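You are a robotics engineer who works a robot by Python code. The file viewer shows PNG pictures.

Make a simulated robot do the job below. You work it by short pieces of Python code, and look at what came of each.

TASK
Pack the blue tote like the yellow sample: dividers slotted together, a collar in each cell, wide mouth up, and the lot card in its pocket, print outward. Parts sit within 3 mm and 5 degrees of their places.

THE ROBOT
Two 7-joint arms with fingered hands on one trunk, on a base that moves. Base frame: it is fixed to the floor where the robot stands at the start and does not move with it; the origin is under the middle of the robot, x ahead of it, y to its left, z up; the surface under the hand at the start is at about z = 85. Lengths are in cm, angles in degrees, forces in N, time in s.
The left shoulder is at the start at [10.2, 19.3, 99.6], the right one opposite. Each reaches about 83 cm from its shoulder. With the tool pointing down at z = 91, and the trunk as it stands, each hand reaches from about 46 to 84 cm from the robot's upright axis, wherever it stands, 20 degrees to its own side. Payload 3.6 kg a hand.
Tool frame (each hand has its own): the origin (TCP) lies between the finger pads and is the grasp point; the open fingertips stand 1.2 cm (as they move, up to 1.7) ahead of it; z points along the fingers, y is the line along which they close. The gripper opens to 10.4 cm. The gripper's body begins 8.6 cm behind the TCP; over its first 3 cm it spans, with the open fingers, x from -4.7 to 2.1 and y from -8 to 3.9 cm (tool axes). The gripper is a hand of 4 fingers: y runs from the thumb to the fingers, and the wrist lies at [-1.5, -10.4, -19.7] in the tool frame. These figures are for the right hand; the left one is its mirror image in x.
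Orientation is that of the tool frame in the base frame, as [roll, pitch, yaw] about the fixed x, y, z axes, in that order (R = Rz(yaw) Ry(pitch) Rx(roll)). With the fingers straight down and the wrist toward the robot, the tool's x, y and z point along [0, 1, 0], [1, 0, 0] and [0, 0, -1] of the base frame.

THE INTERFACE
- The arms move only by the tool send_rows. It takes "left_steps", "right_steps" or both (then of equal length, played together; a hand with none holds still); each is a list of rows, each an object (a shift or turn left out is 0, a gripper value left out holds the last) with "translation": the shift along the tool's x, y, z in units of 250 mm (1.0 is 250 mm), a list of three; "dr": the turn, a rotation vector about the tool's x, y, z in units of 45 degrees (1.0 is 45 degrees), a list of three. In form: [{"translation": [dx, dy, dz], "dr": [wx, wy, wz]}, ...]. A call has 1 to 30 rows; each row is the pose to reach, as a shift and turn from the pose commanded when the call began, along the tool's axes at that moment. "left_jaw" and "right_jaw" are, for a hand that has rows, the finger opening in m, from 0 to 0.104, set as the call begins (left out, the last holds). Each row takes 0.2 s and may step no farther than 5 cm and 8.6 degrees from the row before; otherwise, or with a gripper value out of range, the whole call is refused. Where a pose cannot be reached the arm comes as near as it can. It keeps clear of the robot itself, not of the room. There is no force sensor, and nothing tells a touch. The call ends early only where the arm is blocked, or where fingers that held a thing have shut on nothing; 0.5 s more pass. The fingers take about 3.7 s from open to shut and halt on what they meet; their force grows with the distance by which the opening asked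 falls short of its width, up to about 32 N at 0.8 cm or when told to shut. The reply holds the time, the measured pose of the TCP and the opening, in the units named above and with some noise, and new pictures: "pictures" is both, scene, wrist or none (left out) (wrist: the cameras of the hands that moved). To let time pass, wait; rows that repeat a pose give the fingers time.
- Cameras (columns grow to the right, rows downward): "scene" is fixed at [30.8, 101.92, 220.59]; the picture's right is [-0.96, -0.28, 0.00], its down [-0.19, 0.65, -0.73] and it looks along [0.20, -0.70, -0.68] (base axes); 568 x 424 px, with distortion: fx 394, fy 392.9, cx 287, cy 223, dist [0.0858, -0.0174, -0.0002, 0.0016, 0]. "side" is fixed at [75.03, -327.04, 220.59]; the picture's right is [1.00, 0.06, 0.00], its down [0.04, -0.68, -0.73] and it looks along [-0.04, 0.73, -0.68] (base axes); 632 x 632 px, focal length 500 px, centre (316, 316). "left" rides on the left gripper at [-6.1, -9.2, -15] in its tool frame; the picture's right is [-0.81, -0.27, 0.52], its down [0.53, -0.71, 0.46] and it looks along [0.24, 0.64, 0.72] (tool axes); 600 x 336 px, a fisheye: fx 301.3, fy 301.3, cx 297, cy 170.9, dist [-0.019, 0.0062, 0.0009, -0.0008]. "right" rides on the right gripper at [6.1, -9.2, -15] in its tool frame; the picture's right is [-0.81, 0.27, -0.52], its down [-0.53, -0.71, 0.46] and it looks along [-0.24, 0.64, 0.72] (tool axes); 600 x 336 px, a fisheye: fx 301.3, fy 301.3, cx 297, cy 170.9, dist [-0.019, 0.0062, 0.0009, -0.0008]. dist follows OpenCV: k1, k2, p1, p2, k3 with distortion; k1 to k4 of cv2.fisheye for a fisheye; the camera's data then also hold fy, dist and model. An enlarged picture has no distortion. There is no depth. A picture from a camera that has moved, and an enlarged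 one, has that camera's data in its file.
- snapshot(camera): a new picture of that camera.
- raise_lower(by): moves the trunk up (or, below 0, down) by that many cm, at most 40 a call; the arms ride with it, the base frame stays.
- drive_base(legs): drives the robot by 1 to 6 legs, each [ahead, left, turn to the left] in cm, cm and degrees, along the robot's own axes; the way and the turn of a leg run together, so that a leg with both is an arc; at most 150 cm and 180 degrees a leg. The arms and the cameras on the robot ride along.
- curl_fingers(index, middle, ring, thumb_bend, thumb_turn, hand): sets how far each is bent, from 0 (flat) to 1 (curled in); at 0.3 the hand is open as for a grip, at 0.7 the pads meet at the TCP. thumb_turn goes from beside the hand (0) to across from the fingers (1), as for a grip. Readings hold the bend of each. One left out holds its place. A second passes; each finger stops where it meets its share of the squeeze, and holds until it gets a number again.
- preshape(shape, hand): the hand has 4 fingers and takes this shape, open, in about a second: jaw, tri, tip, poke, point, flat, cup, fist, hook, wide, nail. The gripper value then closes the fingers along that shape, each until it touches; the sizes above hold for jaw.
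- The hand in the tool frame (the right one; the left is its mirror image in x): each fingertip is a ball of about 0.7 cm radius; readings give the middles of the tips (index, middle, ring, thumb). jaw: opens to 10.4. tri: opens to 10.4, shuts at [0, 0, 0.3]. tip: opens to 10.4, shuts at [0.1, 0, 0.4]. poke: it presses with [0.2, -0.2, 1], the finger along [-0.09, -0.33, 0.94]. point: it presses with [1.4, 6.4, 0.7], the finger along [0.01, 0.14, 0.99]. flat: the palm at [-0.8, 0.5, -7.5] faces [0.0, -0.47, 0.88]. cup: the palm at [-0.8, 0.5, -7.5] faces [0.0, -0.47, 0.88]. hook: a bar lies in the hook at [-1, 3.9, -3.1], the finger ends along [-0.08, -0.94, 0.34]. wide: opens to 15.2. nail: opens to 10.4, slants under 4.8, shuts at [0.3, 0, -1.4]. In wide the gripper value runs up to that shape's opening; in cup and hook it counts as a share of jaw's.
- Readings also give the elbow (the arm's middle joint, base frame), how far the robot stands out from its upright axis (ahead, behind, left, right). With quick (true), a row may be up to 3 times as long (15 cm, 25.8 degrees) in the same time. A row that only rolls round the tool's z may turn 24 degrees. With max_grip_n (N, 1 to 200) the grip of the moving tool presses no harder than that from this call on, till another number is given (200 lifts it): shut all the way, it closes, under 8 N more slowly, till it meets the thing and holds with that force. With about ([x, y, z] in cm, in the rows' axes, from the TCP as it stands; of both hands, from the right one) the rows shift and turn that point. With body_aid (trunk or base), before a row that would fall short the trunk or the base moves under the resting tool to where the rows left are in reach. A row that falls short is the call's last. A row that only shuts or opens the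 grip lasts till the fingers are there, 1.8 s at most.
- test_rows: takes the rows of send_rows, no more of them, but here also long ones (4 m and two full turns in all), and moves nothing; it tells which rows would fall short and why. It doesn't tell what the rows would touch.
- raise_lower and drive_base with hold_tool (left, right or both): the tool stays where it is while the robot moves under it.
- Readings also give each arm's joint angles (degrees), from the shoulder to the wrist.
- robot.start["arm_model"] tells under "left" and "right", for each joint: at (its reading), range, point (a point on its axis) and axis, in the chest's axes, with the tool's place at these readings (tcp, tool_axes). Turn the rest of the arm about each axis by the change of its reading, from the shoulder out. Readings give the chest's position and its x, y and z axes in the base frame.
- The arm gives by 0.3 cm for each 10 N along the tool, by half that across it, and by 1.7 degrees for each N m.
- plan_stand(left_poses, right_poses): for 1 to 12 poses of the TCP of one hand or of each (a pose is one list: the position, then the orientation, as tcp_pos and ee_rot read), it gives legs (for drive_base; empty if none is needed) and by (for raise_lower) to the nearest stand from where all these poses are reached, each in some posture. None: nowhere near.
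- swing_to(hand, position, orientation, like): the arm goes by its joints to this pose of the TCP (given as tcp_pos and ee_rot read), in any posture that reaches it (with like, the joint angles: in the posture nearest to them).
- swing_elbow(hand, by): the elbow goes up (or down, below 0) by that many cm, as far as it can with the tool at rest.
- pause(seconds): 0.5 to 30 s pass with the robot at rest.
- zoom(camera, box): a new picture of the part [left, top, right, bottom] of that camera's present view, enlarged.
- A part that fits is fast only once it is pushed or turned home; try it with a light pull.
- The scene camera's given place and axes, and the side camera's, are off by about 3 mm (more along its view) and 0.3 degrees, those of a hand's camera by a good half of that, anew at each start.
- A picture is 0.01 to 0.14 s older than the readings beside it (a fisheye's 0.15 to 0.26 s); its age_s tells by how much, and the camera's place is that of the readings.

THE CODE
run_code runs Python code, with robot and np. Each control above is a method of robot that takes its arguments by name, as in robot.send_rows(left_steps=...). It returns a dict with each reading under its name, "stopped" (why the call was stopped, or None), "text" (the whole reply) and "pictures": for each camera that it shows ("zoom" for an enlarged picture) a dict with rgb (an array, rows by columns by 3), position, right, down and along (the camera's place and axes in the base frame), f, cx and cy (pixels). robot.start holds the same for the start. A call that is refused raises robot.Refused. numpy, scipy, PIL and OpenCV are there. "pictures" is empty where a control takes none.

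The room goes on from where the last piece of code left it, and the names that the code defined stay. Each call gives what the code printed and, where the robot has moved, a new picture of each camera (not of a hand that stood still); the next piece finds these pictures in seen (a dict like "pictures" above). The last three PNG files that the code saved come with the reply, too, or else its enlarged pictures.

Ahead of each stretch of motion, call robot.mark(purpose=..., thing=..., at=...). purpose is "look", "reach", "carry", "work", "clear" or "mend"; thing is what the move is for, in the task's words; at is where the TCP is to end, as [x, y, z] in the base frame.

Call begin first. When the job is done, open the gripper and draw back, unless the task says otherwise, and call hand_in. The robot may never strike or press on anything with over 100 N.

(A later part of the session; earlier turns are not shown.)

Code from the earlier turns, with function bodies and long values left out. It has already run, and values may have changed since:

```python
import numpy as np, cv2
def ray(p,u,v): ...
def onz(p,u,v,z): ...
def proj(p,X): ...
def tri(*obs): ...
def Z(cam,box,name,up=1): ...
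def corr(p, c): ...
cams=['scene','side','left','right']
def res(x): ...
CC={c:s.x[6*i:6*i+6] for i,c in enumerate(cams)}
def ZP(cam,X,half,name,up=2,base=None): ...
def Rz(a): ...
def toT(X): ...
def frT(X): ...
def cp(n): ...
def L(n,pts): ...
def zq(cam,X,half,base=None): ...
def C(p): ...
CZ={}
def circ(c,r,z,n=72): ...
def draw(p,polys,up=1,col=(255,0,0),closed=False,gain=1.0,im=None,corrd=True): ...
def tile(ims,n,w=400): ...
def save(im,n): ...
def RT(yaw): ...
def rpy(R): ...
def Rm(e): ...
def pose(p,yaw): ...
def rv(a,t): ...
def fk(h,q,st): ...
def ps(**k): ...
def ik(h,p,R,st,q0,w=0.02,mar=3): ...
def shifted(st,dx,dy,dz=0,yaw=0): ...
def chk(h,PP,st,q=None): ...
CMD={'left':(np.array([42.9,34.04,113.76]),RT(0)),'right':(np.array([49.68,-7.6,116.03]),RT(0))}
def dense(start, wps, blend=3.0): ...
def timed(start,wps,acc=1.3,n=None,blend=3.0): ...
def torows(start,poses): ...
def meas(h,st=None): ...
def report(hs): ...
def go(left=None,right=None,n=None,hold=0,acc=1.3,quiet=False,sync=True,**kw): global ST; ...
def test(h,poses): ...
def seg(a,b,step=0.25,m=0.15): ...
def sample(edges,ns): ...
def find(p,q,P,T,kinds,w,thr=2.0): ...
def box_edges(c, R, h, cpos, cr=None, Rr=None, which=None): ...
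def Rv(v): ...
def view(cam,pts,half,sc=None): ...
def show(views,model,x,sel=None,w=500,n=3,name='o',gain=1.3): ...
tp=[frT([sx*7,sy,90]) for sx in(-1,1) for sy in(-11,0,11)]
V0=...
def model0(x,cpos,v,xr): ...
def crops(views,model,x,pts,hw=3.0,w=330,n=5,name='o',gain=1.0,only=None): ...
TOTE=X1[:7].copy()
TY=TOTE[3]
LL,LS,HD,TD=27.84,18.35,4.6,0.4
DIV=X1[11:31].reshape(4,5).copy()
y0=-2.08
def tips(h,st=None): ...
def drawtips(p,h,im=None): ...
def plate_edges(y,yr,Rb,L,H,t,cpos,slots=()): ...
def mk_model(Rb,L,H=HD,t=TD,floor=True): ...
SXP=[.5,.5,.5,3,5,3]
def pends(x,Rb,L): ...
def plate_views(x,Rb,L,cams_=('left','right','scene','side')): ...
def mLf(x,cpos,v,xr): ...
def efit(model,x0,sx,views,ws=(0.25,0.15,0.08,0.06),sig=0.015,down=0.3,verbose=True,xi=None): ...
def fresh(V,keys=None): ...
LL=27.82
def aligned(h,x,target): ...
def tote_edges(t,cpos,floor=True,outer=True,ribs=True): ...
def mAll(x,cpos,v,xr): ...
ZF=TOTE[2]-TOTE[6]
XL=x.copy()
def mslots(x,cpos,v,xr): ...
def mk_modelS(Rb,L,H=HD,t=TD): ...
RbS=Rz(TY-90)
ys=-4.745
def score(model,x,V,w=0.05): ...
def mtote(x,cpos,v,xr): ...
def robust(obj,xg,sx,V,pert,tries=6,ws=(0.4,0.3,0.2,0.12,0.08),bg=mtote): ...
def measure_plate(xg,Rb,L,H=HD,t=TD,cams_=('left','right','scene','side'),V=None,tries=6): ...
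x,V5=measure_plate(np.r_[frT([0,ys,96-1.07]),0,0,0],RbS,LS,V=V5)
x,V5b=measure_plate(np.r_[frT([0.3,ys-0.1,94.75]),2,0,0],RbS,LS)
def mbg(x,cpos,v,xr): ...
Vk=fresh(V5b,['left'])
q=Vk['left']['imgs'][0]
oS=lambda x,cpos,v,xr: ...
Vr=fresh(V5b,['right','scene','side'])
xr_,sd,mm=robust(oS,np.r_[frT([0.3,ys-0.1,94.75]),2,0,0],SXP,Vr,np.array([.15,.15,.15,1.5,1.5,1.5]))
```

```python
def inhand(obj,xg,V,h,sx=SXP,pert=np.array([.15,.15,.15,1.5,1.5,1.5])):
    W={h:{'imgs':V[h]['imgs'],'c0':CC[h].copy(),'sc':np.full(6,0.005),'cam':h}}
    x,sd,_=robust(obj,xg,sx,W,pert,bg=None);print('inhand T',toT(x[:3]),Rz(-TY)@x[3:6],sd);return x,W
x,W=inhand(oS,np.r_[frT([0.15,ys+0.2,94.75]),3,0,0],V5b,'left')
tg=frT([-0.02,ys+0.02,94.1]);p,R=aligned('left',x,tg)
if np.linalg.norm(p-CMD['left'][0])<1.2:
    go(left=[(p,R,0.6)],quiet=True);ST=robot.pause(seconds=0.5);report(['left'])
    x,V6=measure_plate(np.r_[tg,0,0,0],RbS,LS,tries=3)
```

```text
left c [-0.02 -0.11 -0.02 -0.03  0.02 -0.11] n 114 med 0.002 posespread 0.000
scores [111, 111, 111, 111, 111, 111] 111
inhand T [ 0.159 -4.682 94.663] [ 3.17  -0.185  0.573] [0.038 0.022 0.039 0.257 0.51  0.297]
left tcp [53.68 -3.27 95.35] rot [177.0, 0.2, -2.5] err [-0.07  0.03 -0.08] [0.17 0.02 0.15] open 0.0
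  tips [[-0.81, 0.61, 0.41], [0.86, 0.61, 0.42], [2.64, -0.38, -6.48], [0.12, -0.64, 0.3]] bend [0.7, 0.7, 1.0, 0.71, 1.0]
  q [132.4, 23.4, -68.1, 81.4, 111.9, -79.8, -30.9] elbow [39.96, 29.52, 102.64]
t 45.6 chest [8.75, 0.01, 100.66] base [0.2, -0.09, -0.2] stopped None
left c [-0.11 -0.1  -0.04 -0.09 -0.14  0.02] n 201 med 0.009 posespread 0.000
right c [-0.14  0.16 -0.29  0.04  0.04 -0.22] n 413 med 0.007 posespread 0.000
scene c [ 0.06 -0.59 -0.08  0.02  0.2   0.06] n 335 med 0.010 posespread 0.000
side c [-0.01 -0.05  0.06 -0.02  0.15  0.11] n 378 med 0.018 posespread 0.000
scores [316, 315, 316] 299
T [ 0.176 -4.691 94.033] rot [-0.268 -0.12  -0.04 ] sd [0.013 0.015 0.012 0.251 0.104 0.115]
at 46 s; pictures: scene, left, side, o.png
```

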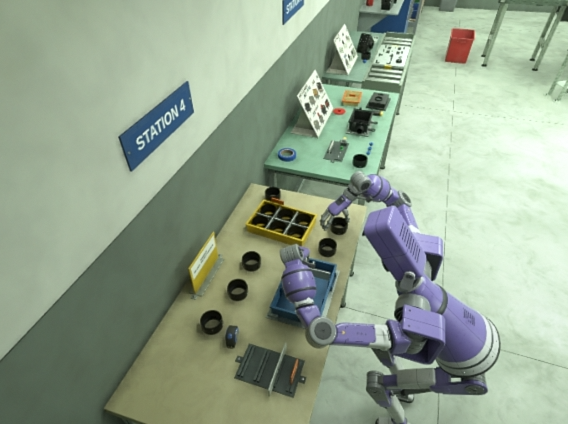

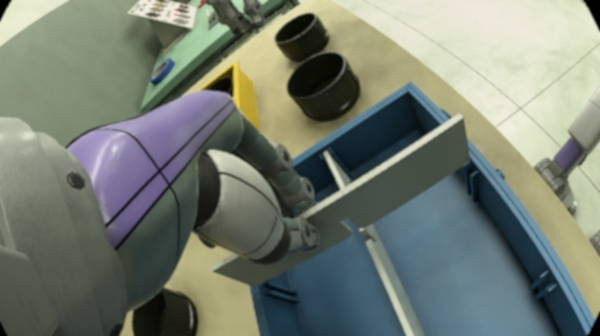

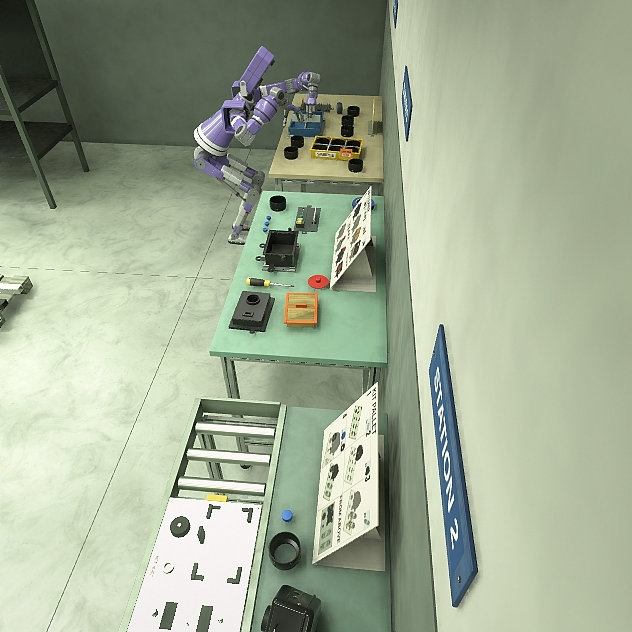

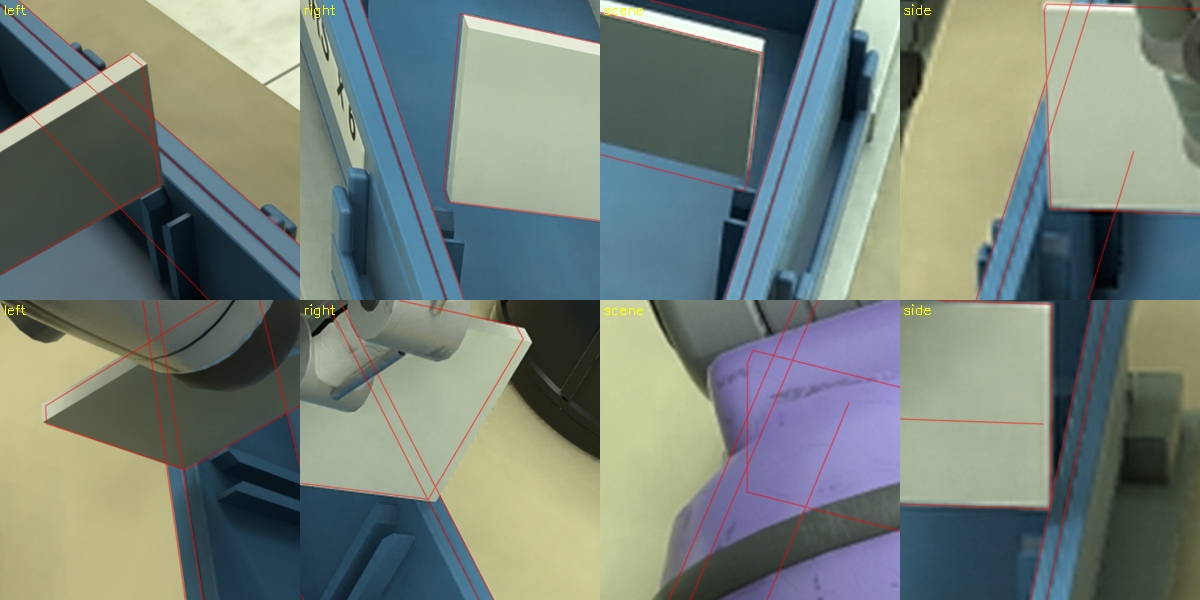

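```python
Vk=fresh(V6,['left']);Vk['left']['sc']=np.array([.3,.3,.3,.3,.3,.3])
efit(mbg,[0],[1],Vk,ws=(0.5,0.4,0.3,0.2,0.12,0.07))
q=Vk['left']['imgs'][0];print(corr(q,Vk['left']['c'])['position']-corr(q,CC['left'])['position'])
Vr=fresh(V6,['right','scene','side'])
xr_,sd,mm=robust(oS,np.r_[frT([0.2,ys-0.15,94.1]),0,0,0],SXP,Vr,np.array([.15,.15,.15,1.5,1.5,1.5]));print(toT(xr_[:3]),xr_[3:])
Vr.update(Vk);mm=lambda *a:mbg(*a)+oS(*a)
x,sd=efit(mm,xr_,SXP,Vr,ws=(0.2,0.15,0.1,0.06));print(toT(x[:3]),x[3:])
print(corr(q,Vk['left']['c'])['position']-corr(q,CC['left'])['position'])
crops(Vr,mm,x,[e-[0,0,1.0] for e in pends(xr_,RbS,LS)]+[frT([0,ys,91.5])],n=4,w=300,hw=3.5)
```

```text
left c [-0.29 -0.28  0.14 -0.01 -0.01 -0.12] n 177 med 0.006 posespread 0.000
[ 0.157 -0.298  0.114]
right c [-0.13  0.18 -0.26  0.06  0.02 -0.22] n 433 med 0.004 posespread 0.000
scene c [ 0.06 -0.59 -0.08  0.02  0.2   0.06] n 346 med 0.007 posespread 0.000
side c [-0.01 -0.05  0.06 -0.02  0.15  0.11] n 377 med 0.014 posespread 0.000
scores [279, 279, 279, 279, 279, 279] 270
[ 0.182 -4.946 94.2  ] [ 0.073 -0.031 -0.095]
right c [-0.13  0.17 -0.27  0.06  0.03 -0.21] n 515 med 0.004 posespread 0.000
scene c [ 0.06 -0.59 -0.08  0.02  0.2   0.06] n 397 med 0.010 posespread 0.000
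side c [-0.01 -0.05  0.06 -0.02  0.15  0.11] n 451 med 0.014 posespread 0.000
left c [-0.33 -0.29  0.16 -0.05  0.08 -0.14] n 293 med 0.004 posespread 0.000
[ 0.179 -4.945 94.2  ] [ 0.113 -0.048 -0.147]
[ 0.185 -0.337  0.129]
at 46 s; pictures: o.png
```

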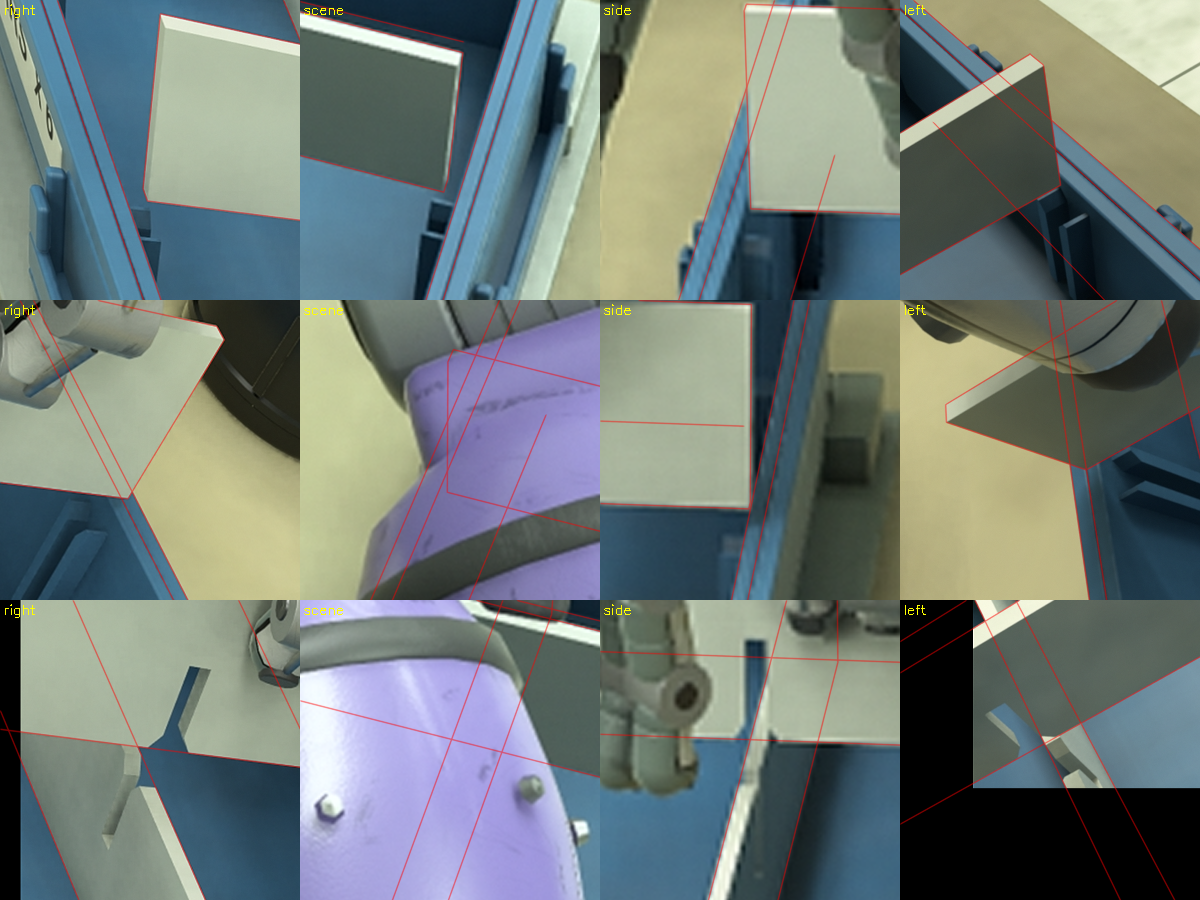

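```python
def view(cam,pts,half,sc=None):
    b=robot.snapshot(camera=cam)['pictures'][cam];imgs=[]
    for X in pts:
        u,v=proj(b,X)[0];H,W=b['rgb'].shape[:2]
        if -half/2<u<W+half/2 and -half/2<v<H+half/2 and (np.array(X)-b['position'])@b['along']>0: imgs.append(zq(cam,X,half,b))
    if sc is None: sc=[0.02]*3+[0.01]*3 if cam in('scene','side') else [0.3]*3+[0.2]*3
    return {'imgs':imgs,'c0':CC[cam].copy(),'sc':np.array(sc,float),'cam':cam}
def robust(obj,xg,sx,V,pert,tries=4,ws=(0.4,0.3,0.2,0.12,0.08),bg='std'):
    if bg=='std': bg=mbg
    Vh={k:v for k,v in V.items() if v['cam'] in('left','right') and v['imgs']}
    for v in V.values(): v.pop('c',None)
    if Vh and bg: efit(bg,[0],[1],Vh,ws=(0.5,0.4,0.3,0.2,0.12,0.07),verbose=False)
    rng=np.random.default_rng(0);best=None;sc=[]
    for k in range(tries):
        W={n:{'imgs':v['imgs'],'c0':v.get('c',v['c0']).copy(),'sc':np.full(6,0.01)} for n,v in V.items()}
        xi=(xg if best is None or k%2 else best[1])+(rng.normal(size=len(xg))*pert if k else 0)
        x,_=efit(obj,xg,sx,W,ws=ws,verbose=False,xi=xi);s=score(obj,x,W);sc.append(s)
        if best is None or s>best[0]: best=(s,x)
    both=lambda x,cpos,v,xr:(bg(x,cpos,v,xr) if bg else [])+obj(x,cpos,v,xr)
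    x,sd=efit(both,xg,sx,V,ws=(0.15,0.1,0.06),xi=best[1]);print('scores',sc,score(obj,x,V))
    return x,sd,both
tg=frT([-0.02,ys+0.02,94.05]);p,R=aligned('left',x,tg)
go(left=[(p,R,0.2,0.05),(p-[0,0,1.9],R,0.45)]);PS1=(p.copy(),R.copy())
x,V6=measure_plate(np.r_[tg-[0,0,1.9],0,0,0],RbS,LS,tries=2)
```

```text
rows 6
left tcp [53.66 -3.1  93.45] rot [177.0, 0.2, -2.5] err [ 0.1  -0.03  0.07] [ 0.29 -0.02 -0.  ] open 0.0
  tips [[-0.79, 0.71, 0.46], [0.86, 0.61, 0.42], [2.64, -0.38, -6.48], [0.12, -0.64, 0.3]] bend [0.7, 0.7, 1.0, 0.71, 1.0]
  q [130.1, 24.7, -68.4, 84.1, 110.4, -78.1, -30.7] elbow [39.69, 29.7, 101.42]
t 47.2 chest [8.75, 0.01, 100.66] base [0.2, -0.09, -0.2] stopped None
left c [-0.29 -0.19  0.11  0.16 -0.09 -0.21] n 279 med 0.011 posespread 0.000
right c [-0.13  0.2  -0.25  0.07  0.03 -0.21] n 506 med 0.007 posespread 0.000
scene c [ 0.06 -0.59 -0.08  0.02  0.2   0.06] n 416 med 0.012 posespread 0.000
side c [-0.01 -0.05  0.06 -0.01  0.15  0.11] n 450 med 0.018 posespread 0.000
scores [371, 371] 350
T [-0.063 -4.75  92.319] rot [-0.007 -0.139 -0.191] sd [0.01  0.013 0.012 0.218 0.099 0.093]
at 47 s; pictures: scene, left, side, o.png
```

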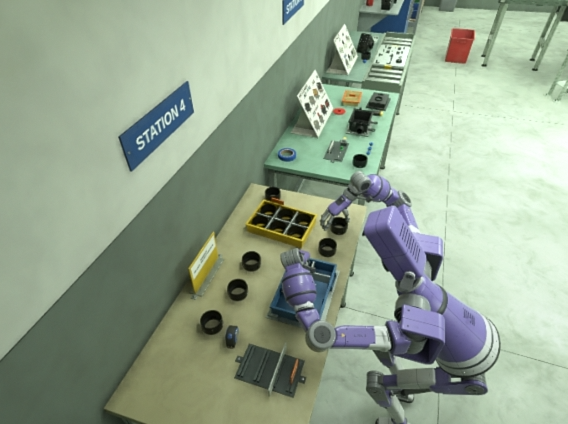

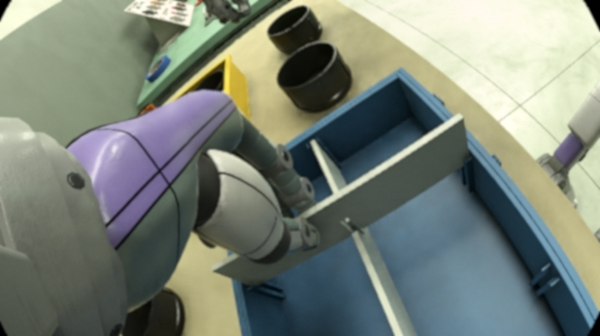

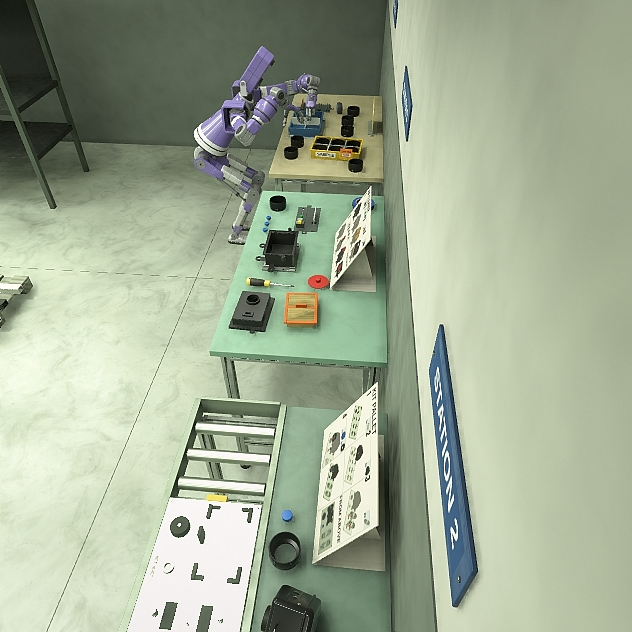

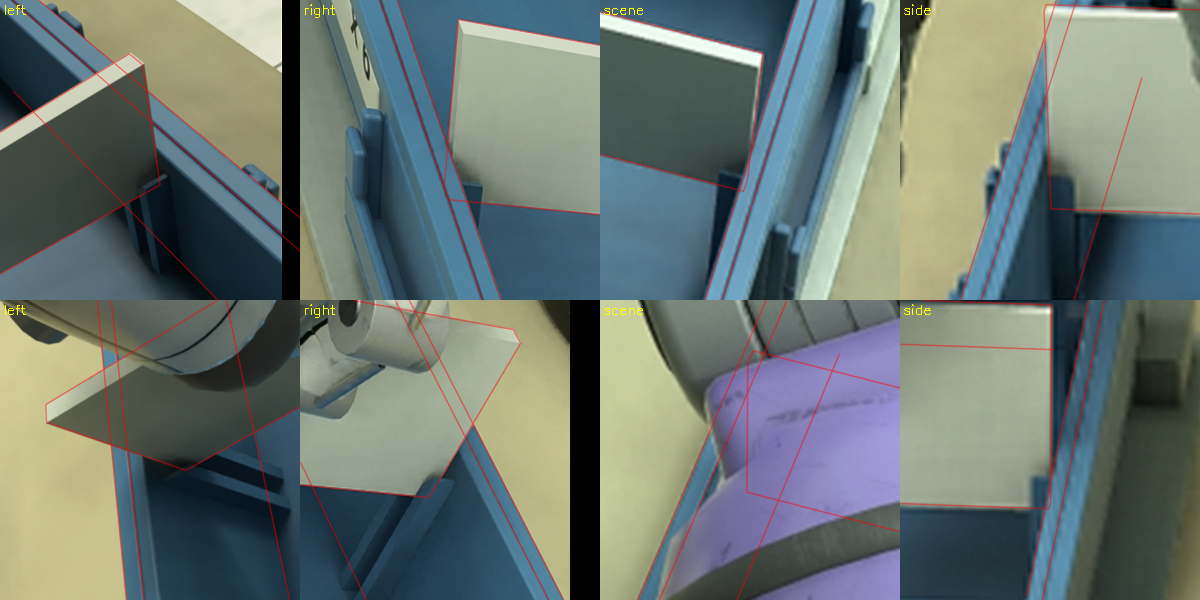

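```python
p,R=CMD['left'];go(left=[(p+[0.02,0,-3.75],R,0.65)])
x,V6=measure_plate(np.r_[frT([0,ys,ZF+2.3]),0,0,0],RbS,LS,tries=1)
```

```text
rows 6
left tcp [53.61 -2.95 89.72] rot [176.9, 0.2, -2.5] err [0.03 0.12 0.09] [ 0.19 -0.02  0.  ] open 0.0
  tips [[-0.75, 0.62, 0.46], [0.86, 0.61, 0.42], [2.64, -0.38, -6.48], [0.12, -0.64, 0.3]] bend [0.7, 0.7, 1.0, 0.71, 1.0]
  q [126.3, 26.1, -70.3, 86.6, 108.4, -74.6, -32.0] elbow [39.33, 30.52, 99.68]
t 48.8 chest [8.57, -0.04, 101.01] base [0.2, -0.09, -0.2] stopped None
left c [-0.25 -0.19  0.07  0.09 -0.12 -0.17] n 256 med 0.008 posespread 0.000
right c [-0.11  0.16 -0.32  0.04  0.03 -0.2 ] n 498 med 0.006 posespread 0.000
scene c [ 0.06 -0.59 -0.08  0.02  0.2   0.06] n 440 med 0.016 posespread 0.000
side c [-0.01 -0.05  0.06 -0.02  0.15  0.11] n 452 med 0.015 posespread 0.000
scores [219] 229
T [-0.195 -4.564 88.577] rot [-4.929 -0.214 -0.086] sd [0.013 0.015 0.014 0.237 0.139 0.107]
at 49 s; pictures: scene, left, side, o.png
```

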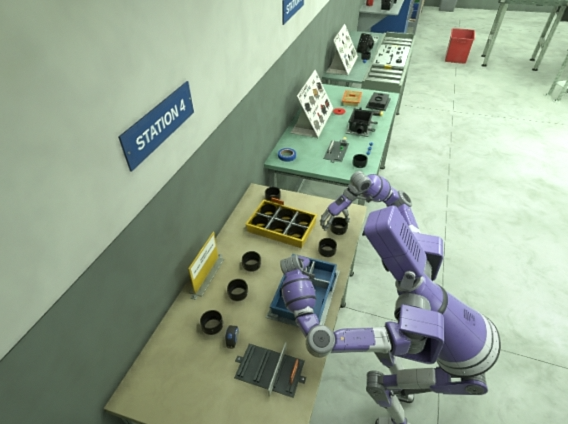

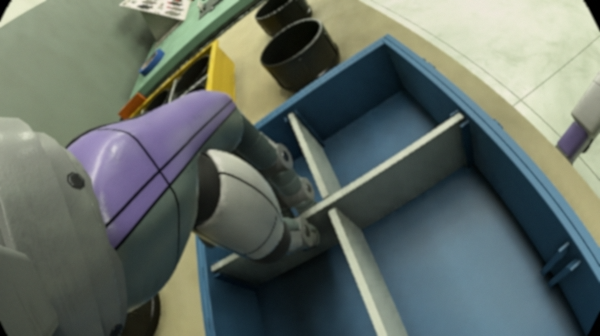

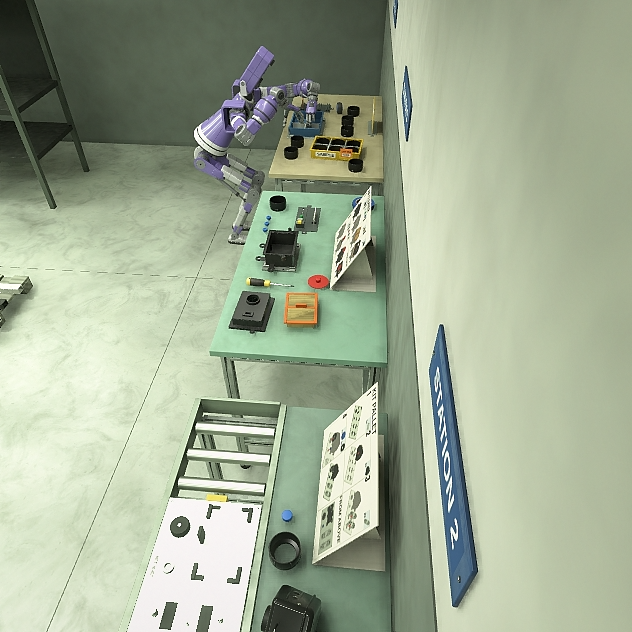

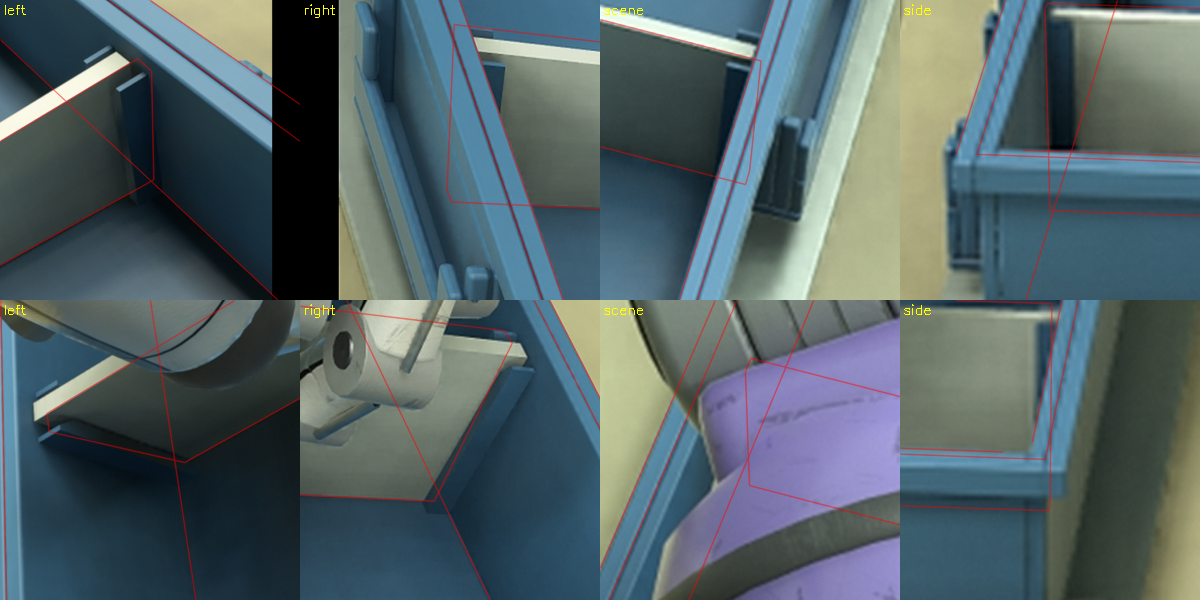

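```python
def box_edges(c,R,h,cpos,cr=None,Rr=None,which=None):
    cr=c if cr is None else cr;Rr=R if Rr is None else Rr
    l=Rr.T@(cpos-cr);E=[]
    for ax in range(3):
        i,j=[a for a in range(3) if a!=ax]
        for si in(-1,1):
            for sj in(-1,1):
                if (si*l[i]>round(h[i],0)) or (sj*l[j]>round(h[j],0)):
                    if which and not which(ax,{i:si,j:sj}): continue
                    a=np.zeros(3);a[i]=si*h[i];a[j]=sj*h[j];b=a.copy();a[ax]=-h[ax];b[ax]=h[ax]
                    E.append((c+R@a,c+R@b,'step'))
    return E
x,sd=efit(mm,np.r_[frT([0,ys,ZF+2.3]),0,0,0],SXP,V6,ws=(0.15,0.1,0.06));print(toT(x[:3]),x[3:])
assert abs(x[2]-ZF-2.3)<0.2
p,R=CMD['left']
robot.mark(purpose='clear',thing='first short divider',at=[float(p[0]),float(p[1]),95.5])
go(left=[],n=1,left_jaw=0.02,quiet=True)
g=DIV[2,:3]+Rz(y0)@[0,2.5,0];g[2]=89.4
robot.mark(purpose='reach',thing='second short divider',at=[float(a) for a in g])
go(left=[(p+[0,0,6.3],R,2.5,3.5),(g+[0,0,6.5],RT(y0),4.2,3.5),(g,RT(y0),1.3)])
go(left=[],n=1,left_jaw=0.0)
```

```text
left c [-0.26 -0.18  0.08  0.11 -0.11 -0.21] n 303 med 0.009 posespread 0.000
right c [-0.12  0.16 -0.31  0.05  0.04 -0.19] n 600 med 0.005 posespread 0.000
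scene c [ 0.06 -0.59 -0.08  0.02  0.2   0.06] n 522 med 0.019 posespread 0.000
side c [-0.01 -0.05  0.06 -0.02  0.15  0.11] n 534 med 0.019 posespread 0.000
[ 0.004 -4.743 88.608] [ 0.086 -0.119 -0.027]
rows 20
left tcp [52.56 39.93 89.43] rot [-179.8, -0.2, 87.8] err [0.06 0.01 0.03] [ 0.21  0.19 -0.12] open 1.83
  tips [[-0.77, 1.66, 0.36], [0.95, 1.72, 0.37], [2.43, -0.66, -5.57], [-0.08, -1.77, 0.37]] bend [0.62, 0.62, 0.95, 0.63, 1.0]
  q [127.0, 84.8, -70.9, 107.4, 82.2, -72.7, 21.2] elbow [15.76, 49.91, 100.31]
t 54.7 chest [8.58, -0.04, 100.98] base [0.2, -0.09, -0.2] stopped None
rows 1
left tcp [52.58 39.94 89.39] rot [-179.8, -0.2, 87.8] err [ 0.08  0.02 -0.01] [ 0.21  0.19 -0.12] open 0.01
  tips [[-0.93, 0.66, 0.42], [0.77, 0.68, 0.37], [2.48, -0.73, -5.68], [-0.03, -0.71, 0.22]] bend [0.7, 0.7, 0.96, 0.7, 1.0]
  q [126.9, 84.8, -70.9, 107.5, 82.1, -72.6, 21.2] elbow [15.76, 49.91, 100.31]
t 55.8 chest [8.59, -0.04, 100.98] base [0.2, -0.09, -0.2] stopped None
at 56 s; pictures: scene, left, side
```

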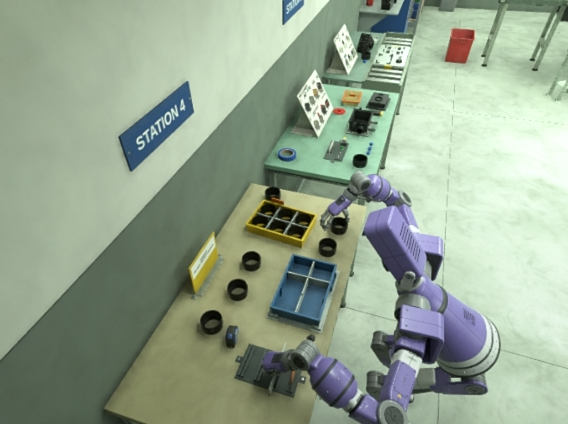

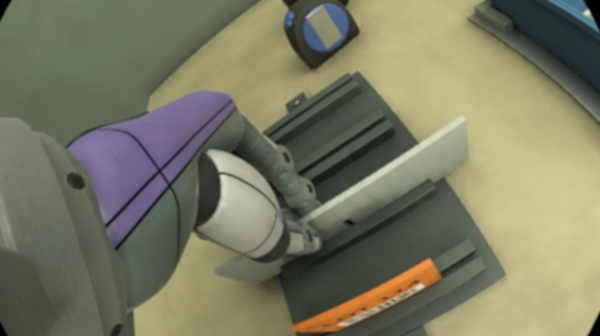

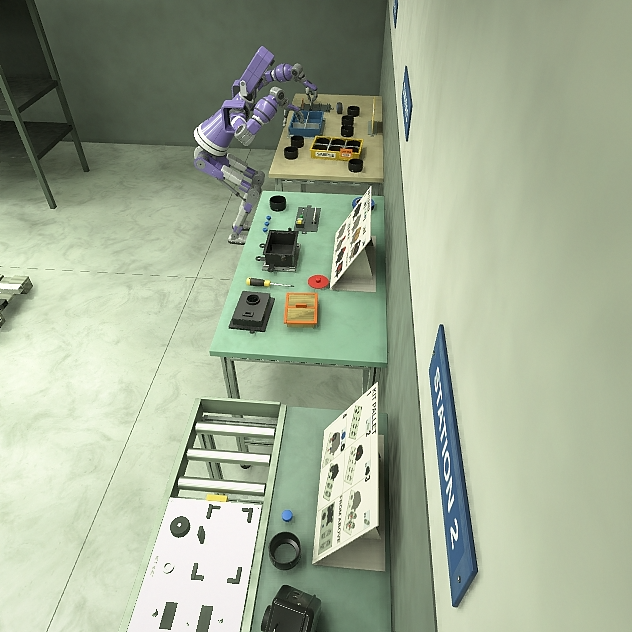

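```python
XS1=x.copy();ys=4.745
h=PS1[0]+Rz(TY)@[0,9.49,0.55];Rh=PS1[1]
robot.mark(purpose='carry',thing='second short divider',at=[float(h[0]),float(h[1]),89.7])
go(left=[(g+[0,0,2],RT(y0),1.0,0),(g+[0,0,9.5],RT(y0),3,3.0),(h+[0,0,2.6],Rh,4,2),(h,Rh,1.2)],quiet=True)
ST=robot.pause(seconds=0.5);report(['left'])
x,V7=measure_plate(np.r_[frT([0,ys,94.55]),0,0,0],RbS,LS,tries=4)
```

```text
left tcp [53.91  6.42 95.81] rot [176.6, 0.0, -2.5] err [ 0.01  0.   -0.02] [-0.12 -0.21  0.  ] open 0.01
  tips [[-0.84, 0.72, 0.37], [0.88, 0.72, 0.39], [2.48, -0.54, -6.47], [0.02, -0.62, 0.3]] bend [0.7, 0.7, 1.0, 0.72, 1.0]
  q [130.4, 36.1, -64.5, 85.0, 115.9, -85.6, -37.9] elbow [37.05, 35.97, 102.06]
t 60.7 chest [8.57, 0.02, 100.79] base [0.2, -0.09, -0.2] stopped None
left c [-0.27 -0.2   0.34 -0.06  0.05 -0.17] n 442 med 0.005 posespread 0.000
right c [-0.08  0.17 -0.31  0.01 -0.03 -0.18] n 573 med 0.005 posespread 0.000
scene c [ 0.06 -0.59 -0.08  0.02  0.2   0.06] n 525 med 0.016 posespread 0.000
side c [-0.01 -0.05  0.06 -0.02  0.15  0.11] n 534 med 0.015 posespread 0.000
scores [517, 517, 517, 516] 493
T [-0.058  4.691 94.664] rot [-0.022 -0.737 -0.442] sd [0.008 0.012 0.01  0.179 0.077 0.079]
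at 61 s; pictures: scene, left, side, o.png
```

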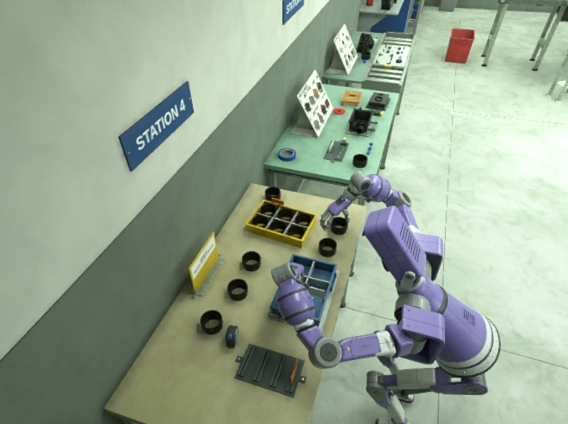

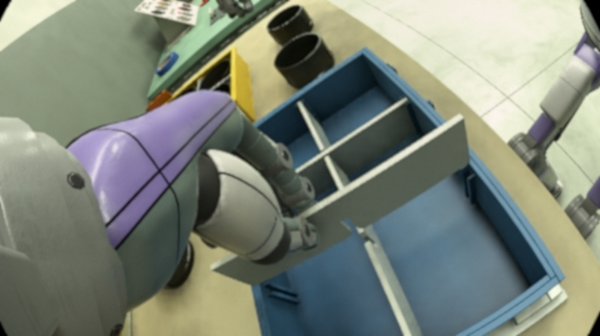

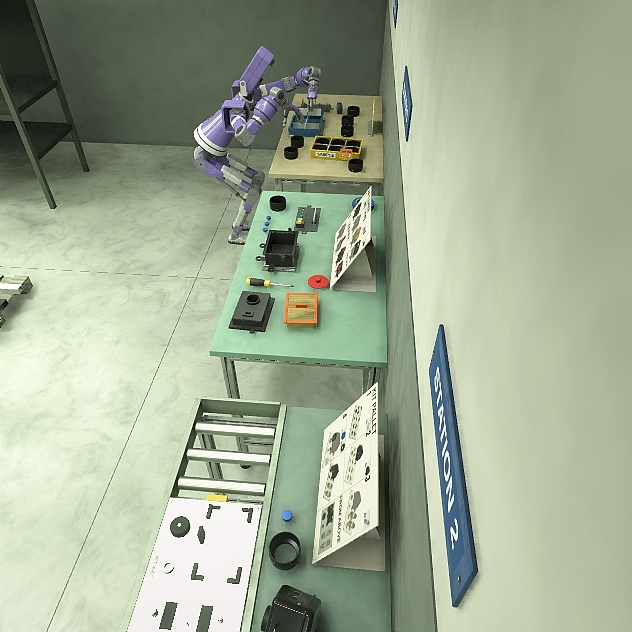

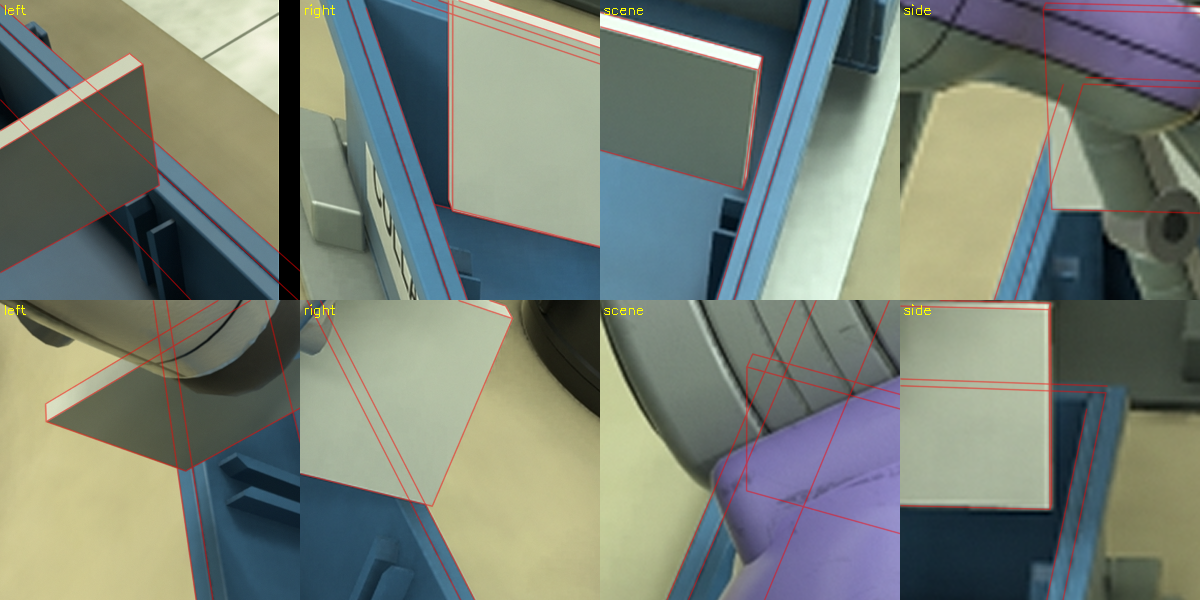

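```python
tg=frT([-0.01,ys,94.2]);p,R=aligned('left',x,tg)
go(left=[(p,R,0.4,0.2),(p-[0,0,2.0],R,0.45)])
x,V7=measure_plate(np.r_[tg-[0,0,1.9],0,0,0],RbS,LS,tries=1)
xt=toT(x[:3])
if abs(xt[0])<0.13 and abs(xt[1]-ys)<0.13 and abs(x[2]-92.25)<0.25 and np.abs(x[4:]).max()<0.8:
    p,R=CMD['left'];go(left=[(p+[0,0,ZF+2.3-92.2-0.15],R,0.65)])
    V7=plate_views(np.r_[frT([0,ys,ZF+2.3]),0,0,0],RbS,LS);efit(mbg,[0],[1],V7,ws=(0.5,0.3,0.2,0.1),verbose=False)
    x,sd=efit(mm,np.r_[frT([0,ys,ZF+2.3]),0,0,0],SXP,V7,ws=(0.15,0.1,0.06));print(toT(x[:3]),x[3:])
    crops(V7,mm,x,[e+[0,0,1.0] for e in pends(x,RbS,LS)],n=4,w=300,hw=3.5)
```

```text
rows 6
left tcp [53.95  6.5  93.3 ] rot [176.9, 0.8, -2.0] err [-0.01  0.01 -0.04] [ 0.16 -0.16  0.06] open 0.01
  tips [[-0.84, 0.72, 0.37], [0.88, 0.72, 0.39], [2.48, -0.54, -6.47], [0.02, -0.62, 0.3]] bend [0.7, 0.7, 1.0, 0.72, 1.0]
  q [128.4, 37.2, -66.3, 86.5, 115.4, -83.3, -38.4] elbow [36.76, 35.97, 101.23]
t 62.3 chest [8.57, 0.02, 100.8] base [0.2, -0.09, -0.2] stopped None
left c [-0.26 -0.32  0.18  0.1  -0.   -0.3 ] n 437 med 0.010 posespread 0.000
right c [-0.11  0.16 -0.32  0.01  0.02 -0.21] n 582 med 0.005 posespread 0.000
scene c [ 0.06 -0.59 -0.08  0.02  0.2   0.06] n 511 med 0.018 posespread 0.000
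side c [-0.01 -0.05  0.06 -0.02  0.15  0.11] n 565 med 0.018 posespread 0.000
scores [478] 443
T [-0.04   4.737 92.243] rot [0.238 0.117 0.111] sd [0.009 0.012 0.01  0.179 0.079 0.078]
rows 6
left tcp [53.98  6.48 89.52] rot [176.8, 0.8, -2.1] err [ 0.02 -0.01 -0.06] [ 0.06 -0.15 -0.04] open 0.01
  tips [[-0.84, 0.72, 0.37], [0.91, 0.68, 0.39], [2.58, -0.42, -6.58], [0.02, -0.62, 0.3]] bend [0.7, 0.7, 1.0, 0.72, 1.0]
  q [123.9, 38.4, -66.7, 88.9, 113.0, -80.3, -39.8] elbow [36.57, 36.62, 98.95]
t 63.8 chest [8.57, 0.02, 100.8] base [0.2, -0.09, -0.2] stopped None
left c [-0.28 -0.3  -0.14  0.13 -0.15 -0.24] n 391 med 0.009 posespread 0.000
right c [-0.15  0.19 -0.27  0.06  0.05 -0.21] n 585 med 0.009 posespread 0.000
scene c [ 0.06 -0.59 -0.08  0.02  0.2   0.06] n 518 med 0.019 posespread 0.000
side c [-0.01 -0.05  0.06 -0.02  0.15  0.11] n 507 med 0.017 posespread 0.000
[ 0.022  4.771 88.624] [0.538 0.24  0.024]
at 64 s; pictures: scene, left, side, o.png
```

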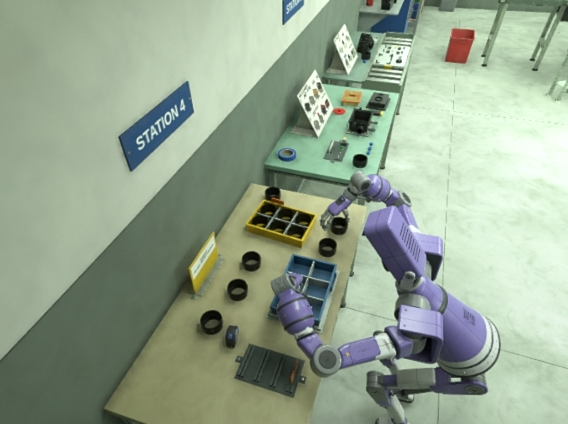

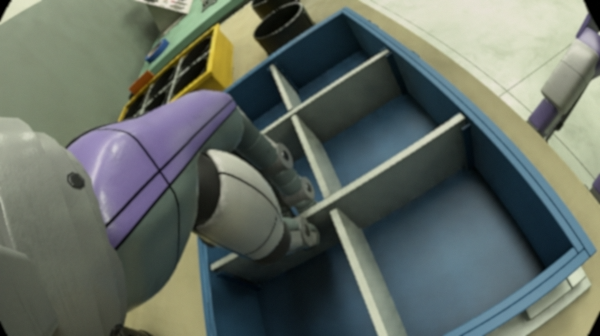

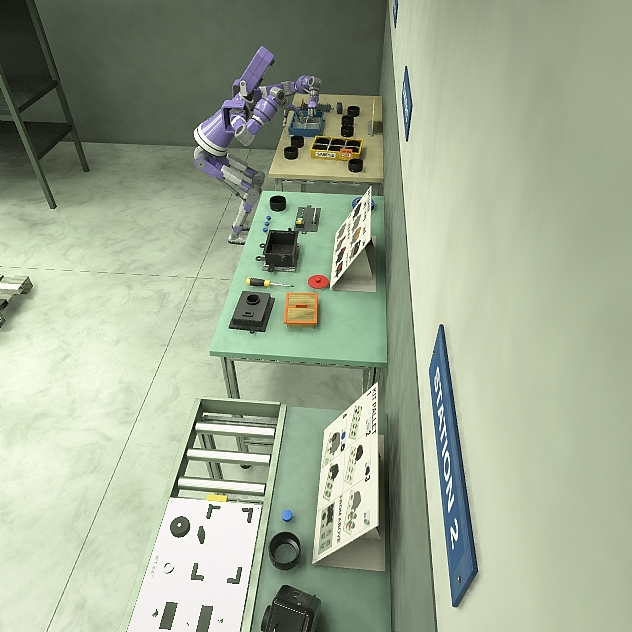

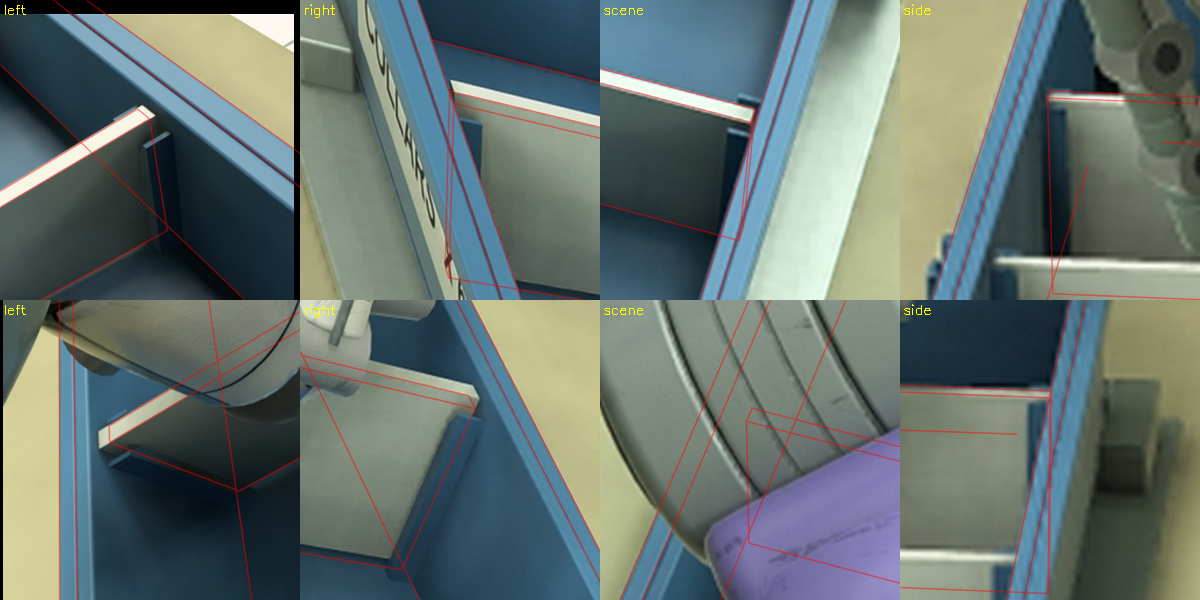

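```python
XS2=x.copy()
def arc(c,R,r,z,a0,a1,n):
    a=np.radians(np.linspace(a0,a1,n));P=np.stack([r*np.cos(a),r*np.sin(a),np.full(n,z)],1);T=np.stack([-np.sin(a),np.cos(a),0*a],1)
    return (P@R.T+c,T@R.T,'curve')
CG=[4.08,4.0,4.72]
def collar_edges(c,R,cpos,cr,g=None,bottom=True):
    # c: centre of the top rim
    g=CG if g is None else g
    d=cpos-cr;az=np.degrees(np.arctan2(d[1],d[0]));hw=np.degrees(np.arccos(min(0.99,4.1/np.hypot(d[0],d[1]))))
    E=[arc(c,R,g[0],0,az+hw+3,az+360-hw-3,70)]
    if bottom: E.append(arc(c,R,g[1],-g[2],az-hw*0.7,az+hw*0.7,36))
    return E
COL={1:[82.47,26.53],2:[78.54,9.25],3:[78.43,-7.38],4:[47.47,-25.17],5:[45.08,-41.3],6:[83.62,-55.46]}
VC={c:{'imgs':[p for k in CZ for p in CZ[k] if p['cam']==c],'c0':V0[c]['c'].copy(),'sc':np.full(6,0.01),'cam':c} for c in cams}
VC['r2']=view('right',[[47.5,-25.2,88],[78.4,-7.4,88],[78.5,9.3,88]]+tp,55)
def mC(x,cpos,v,xr):
    E=tote_edges(TOTE,cpos) if v=='r2' else []
    for k in range(6): E+=collar_edges(np.r_[x[2*k:2*k+2],x[12]],np.eye(3),cpos,np.r_[xr[2*k:2*k+2],xr[12]],x[13:16],bottom=v in('side',))
    return E
xc,sd=efit(mC,np.r_[np.ravel(list(COL.values())),90.22,CG],[.3]*13+[.1,.01,.1],VC,ws=(0.3,0.2,0.1,0.06))
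print(xc[:12].reshape(6,2),xc[12:],sd)
COL={k+1:np.r_[xc[2*k:2*k+2],xc[12]] for k in range(6)}
rows=[]
for k in COL:
    row=[]
    for p,a0 in ((CZ[k][1],180),(CZ[k][0],20)):
        a=np.radians(a0+np.arange(0,180,0.25));z=np.linspace(90.6,85.2,80)
        P=np.stack([COL[k][0]+4.2*np.cos(a)[None]+0*z[:,None],COL[k][1]+4.2*np.sin(a)[None]+0*z[:,None],z[:,None]+0*a[None]],-1)
        uv=proj(corr(p,V0[p['cam']]['c']),P.reshape(-1,3)).reshape(80,-1,2).astype(np.float32)-0.5
        im=cv2.remap(p['rgb'],uv[...,0],uv[...,1],cv2.INTER_CUBIC);im=np.clip(im*3.0,0,255).astype(np.uint8)
        for t in range(0,180,10):
            cv2.line(im,(t*4,0),(t*4,6),(255,0,0));
            if t%20==0: cv2.putText(im,str(a0+t),(t*4-12,78),0,0.4,(255,0,0))
        row.append(im)
    rows.append(np.hstack(row))
save(np.vstack(rows),'ribs')
crops(VC,mC,xc,[COL[4]-[0,0,2]],hw=6.5,w=450,n=3)
```

```text
scene c [ 0.05 -0.59 -0.08  0.04  0.2   0.06] n 404 med 0.008 posespread 0.000
side c [-0.01 -0.05  0.06 -0.02  0.14  0.11] n 590 med 0.015 posespread 0.000
left c [-0.   -0.08  0.02 -0.08  0.06 -0.11] n 210 med 0.005 posespread 0.000
right c [-0.17  0.04 -0.   -0.04 -0.01 -0.24] n 210 med 0.005 posespread 0.000
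r2 c [-0.07  0.17 -0.34 -0.04 -0.04 -0.19] n 556 med 0.007 posespread 0.000
[[ 82.533  26.589]
 [ 78.588   9.269]
 [ 78.454  -7.307]
 [ 47.433 -25.107]
 [ 45.021 -41.13 ]
 [ 83.642 -55.44 ]] [90.208  4.138  3.999  4.751] [0.02  0.013 0.018 0.012 0.019 0.013 0.018 0.017 0.021 0.022 0.023 0.027
 0.018 0.006 0.01  0.013]
at 64 s; pictures: ribs.png, o.png
```

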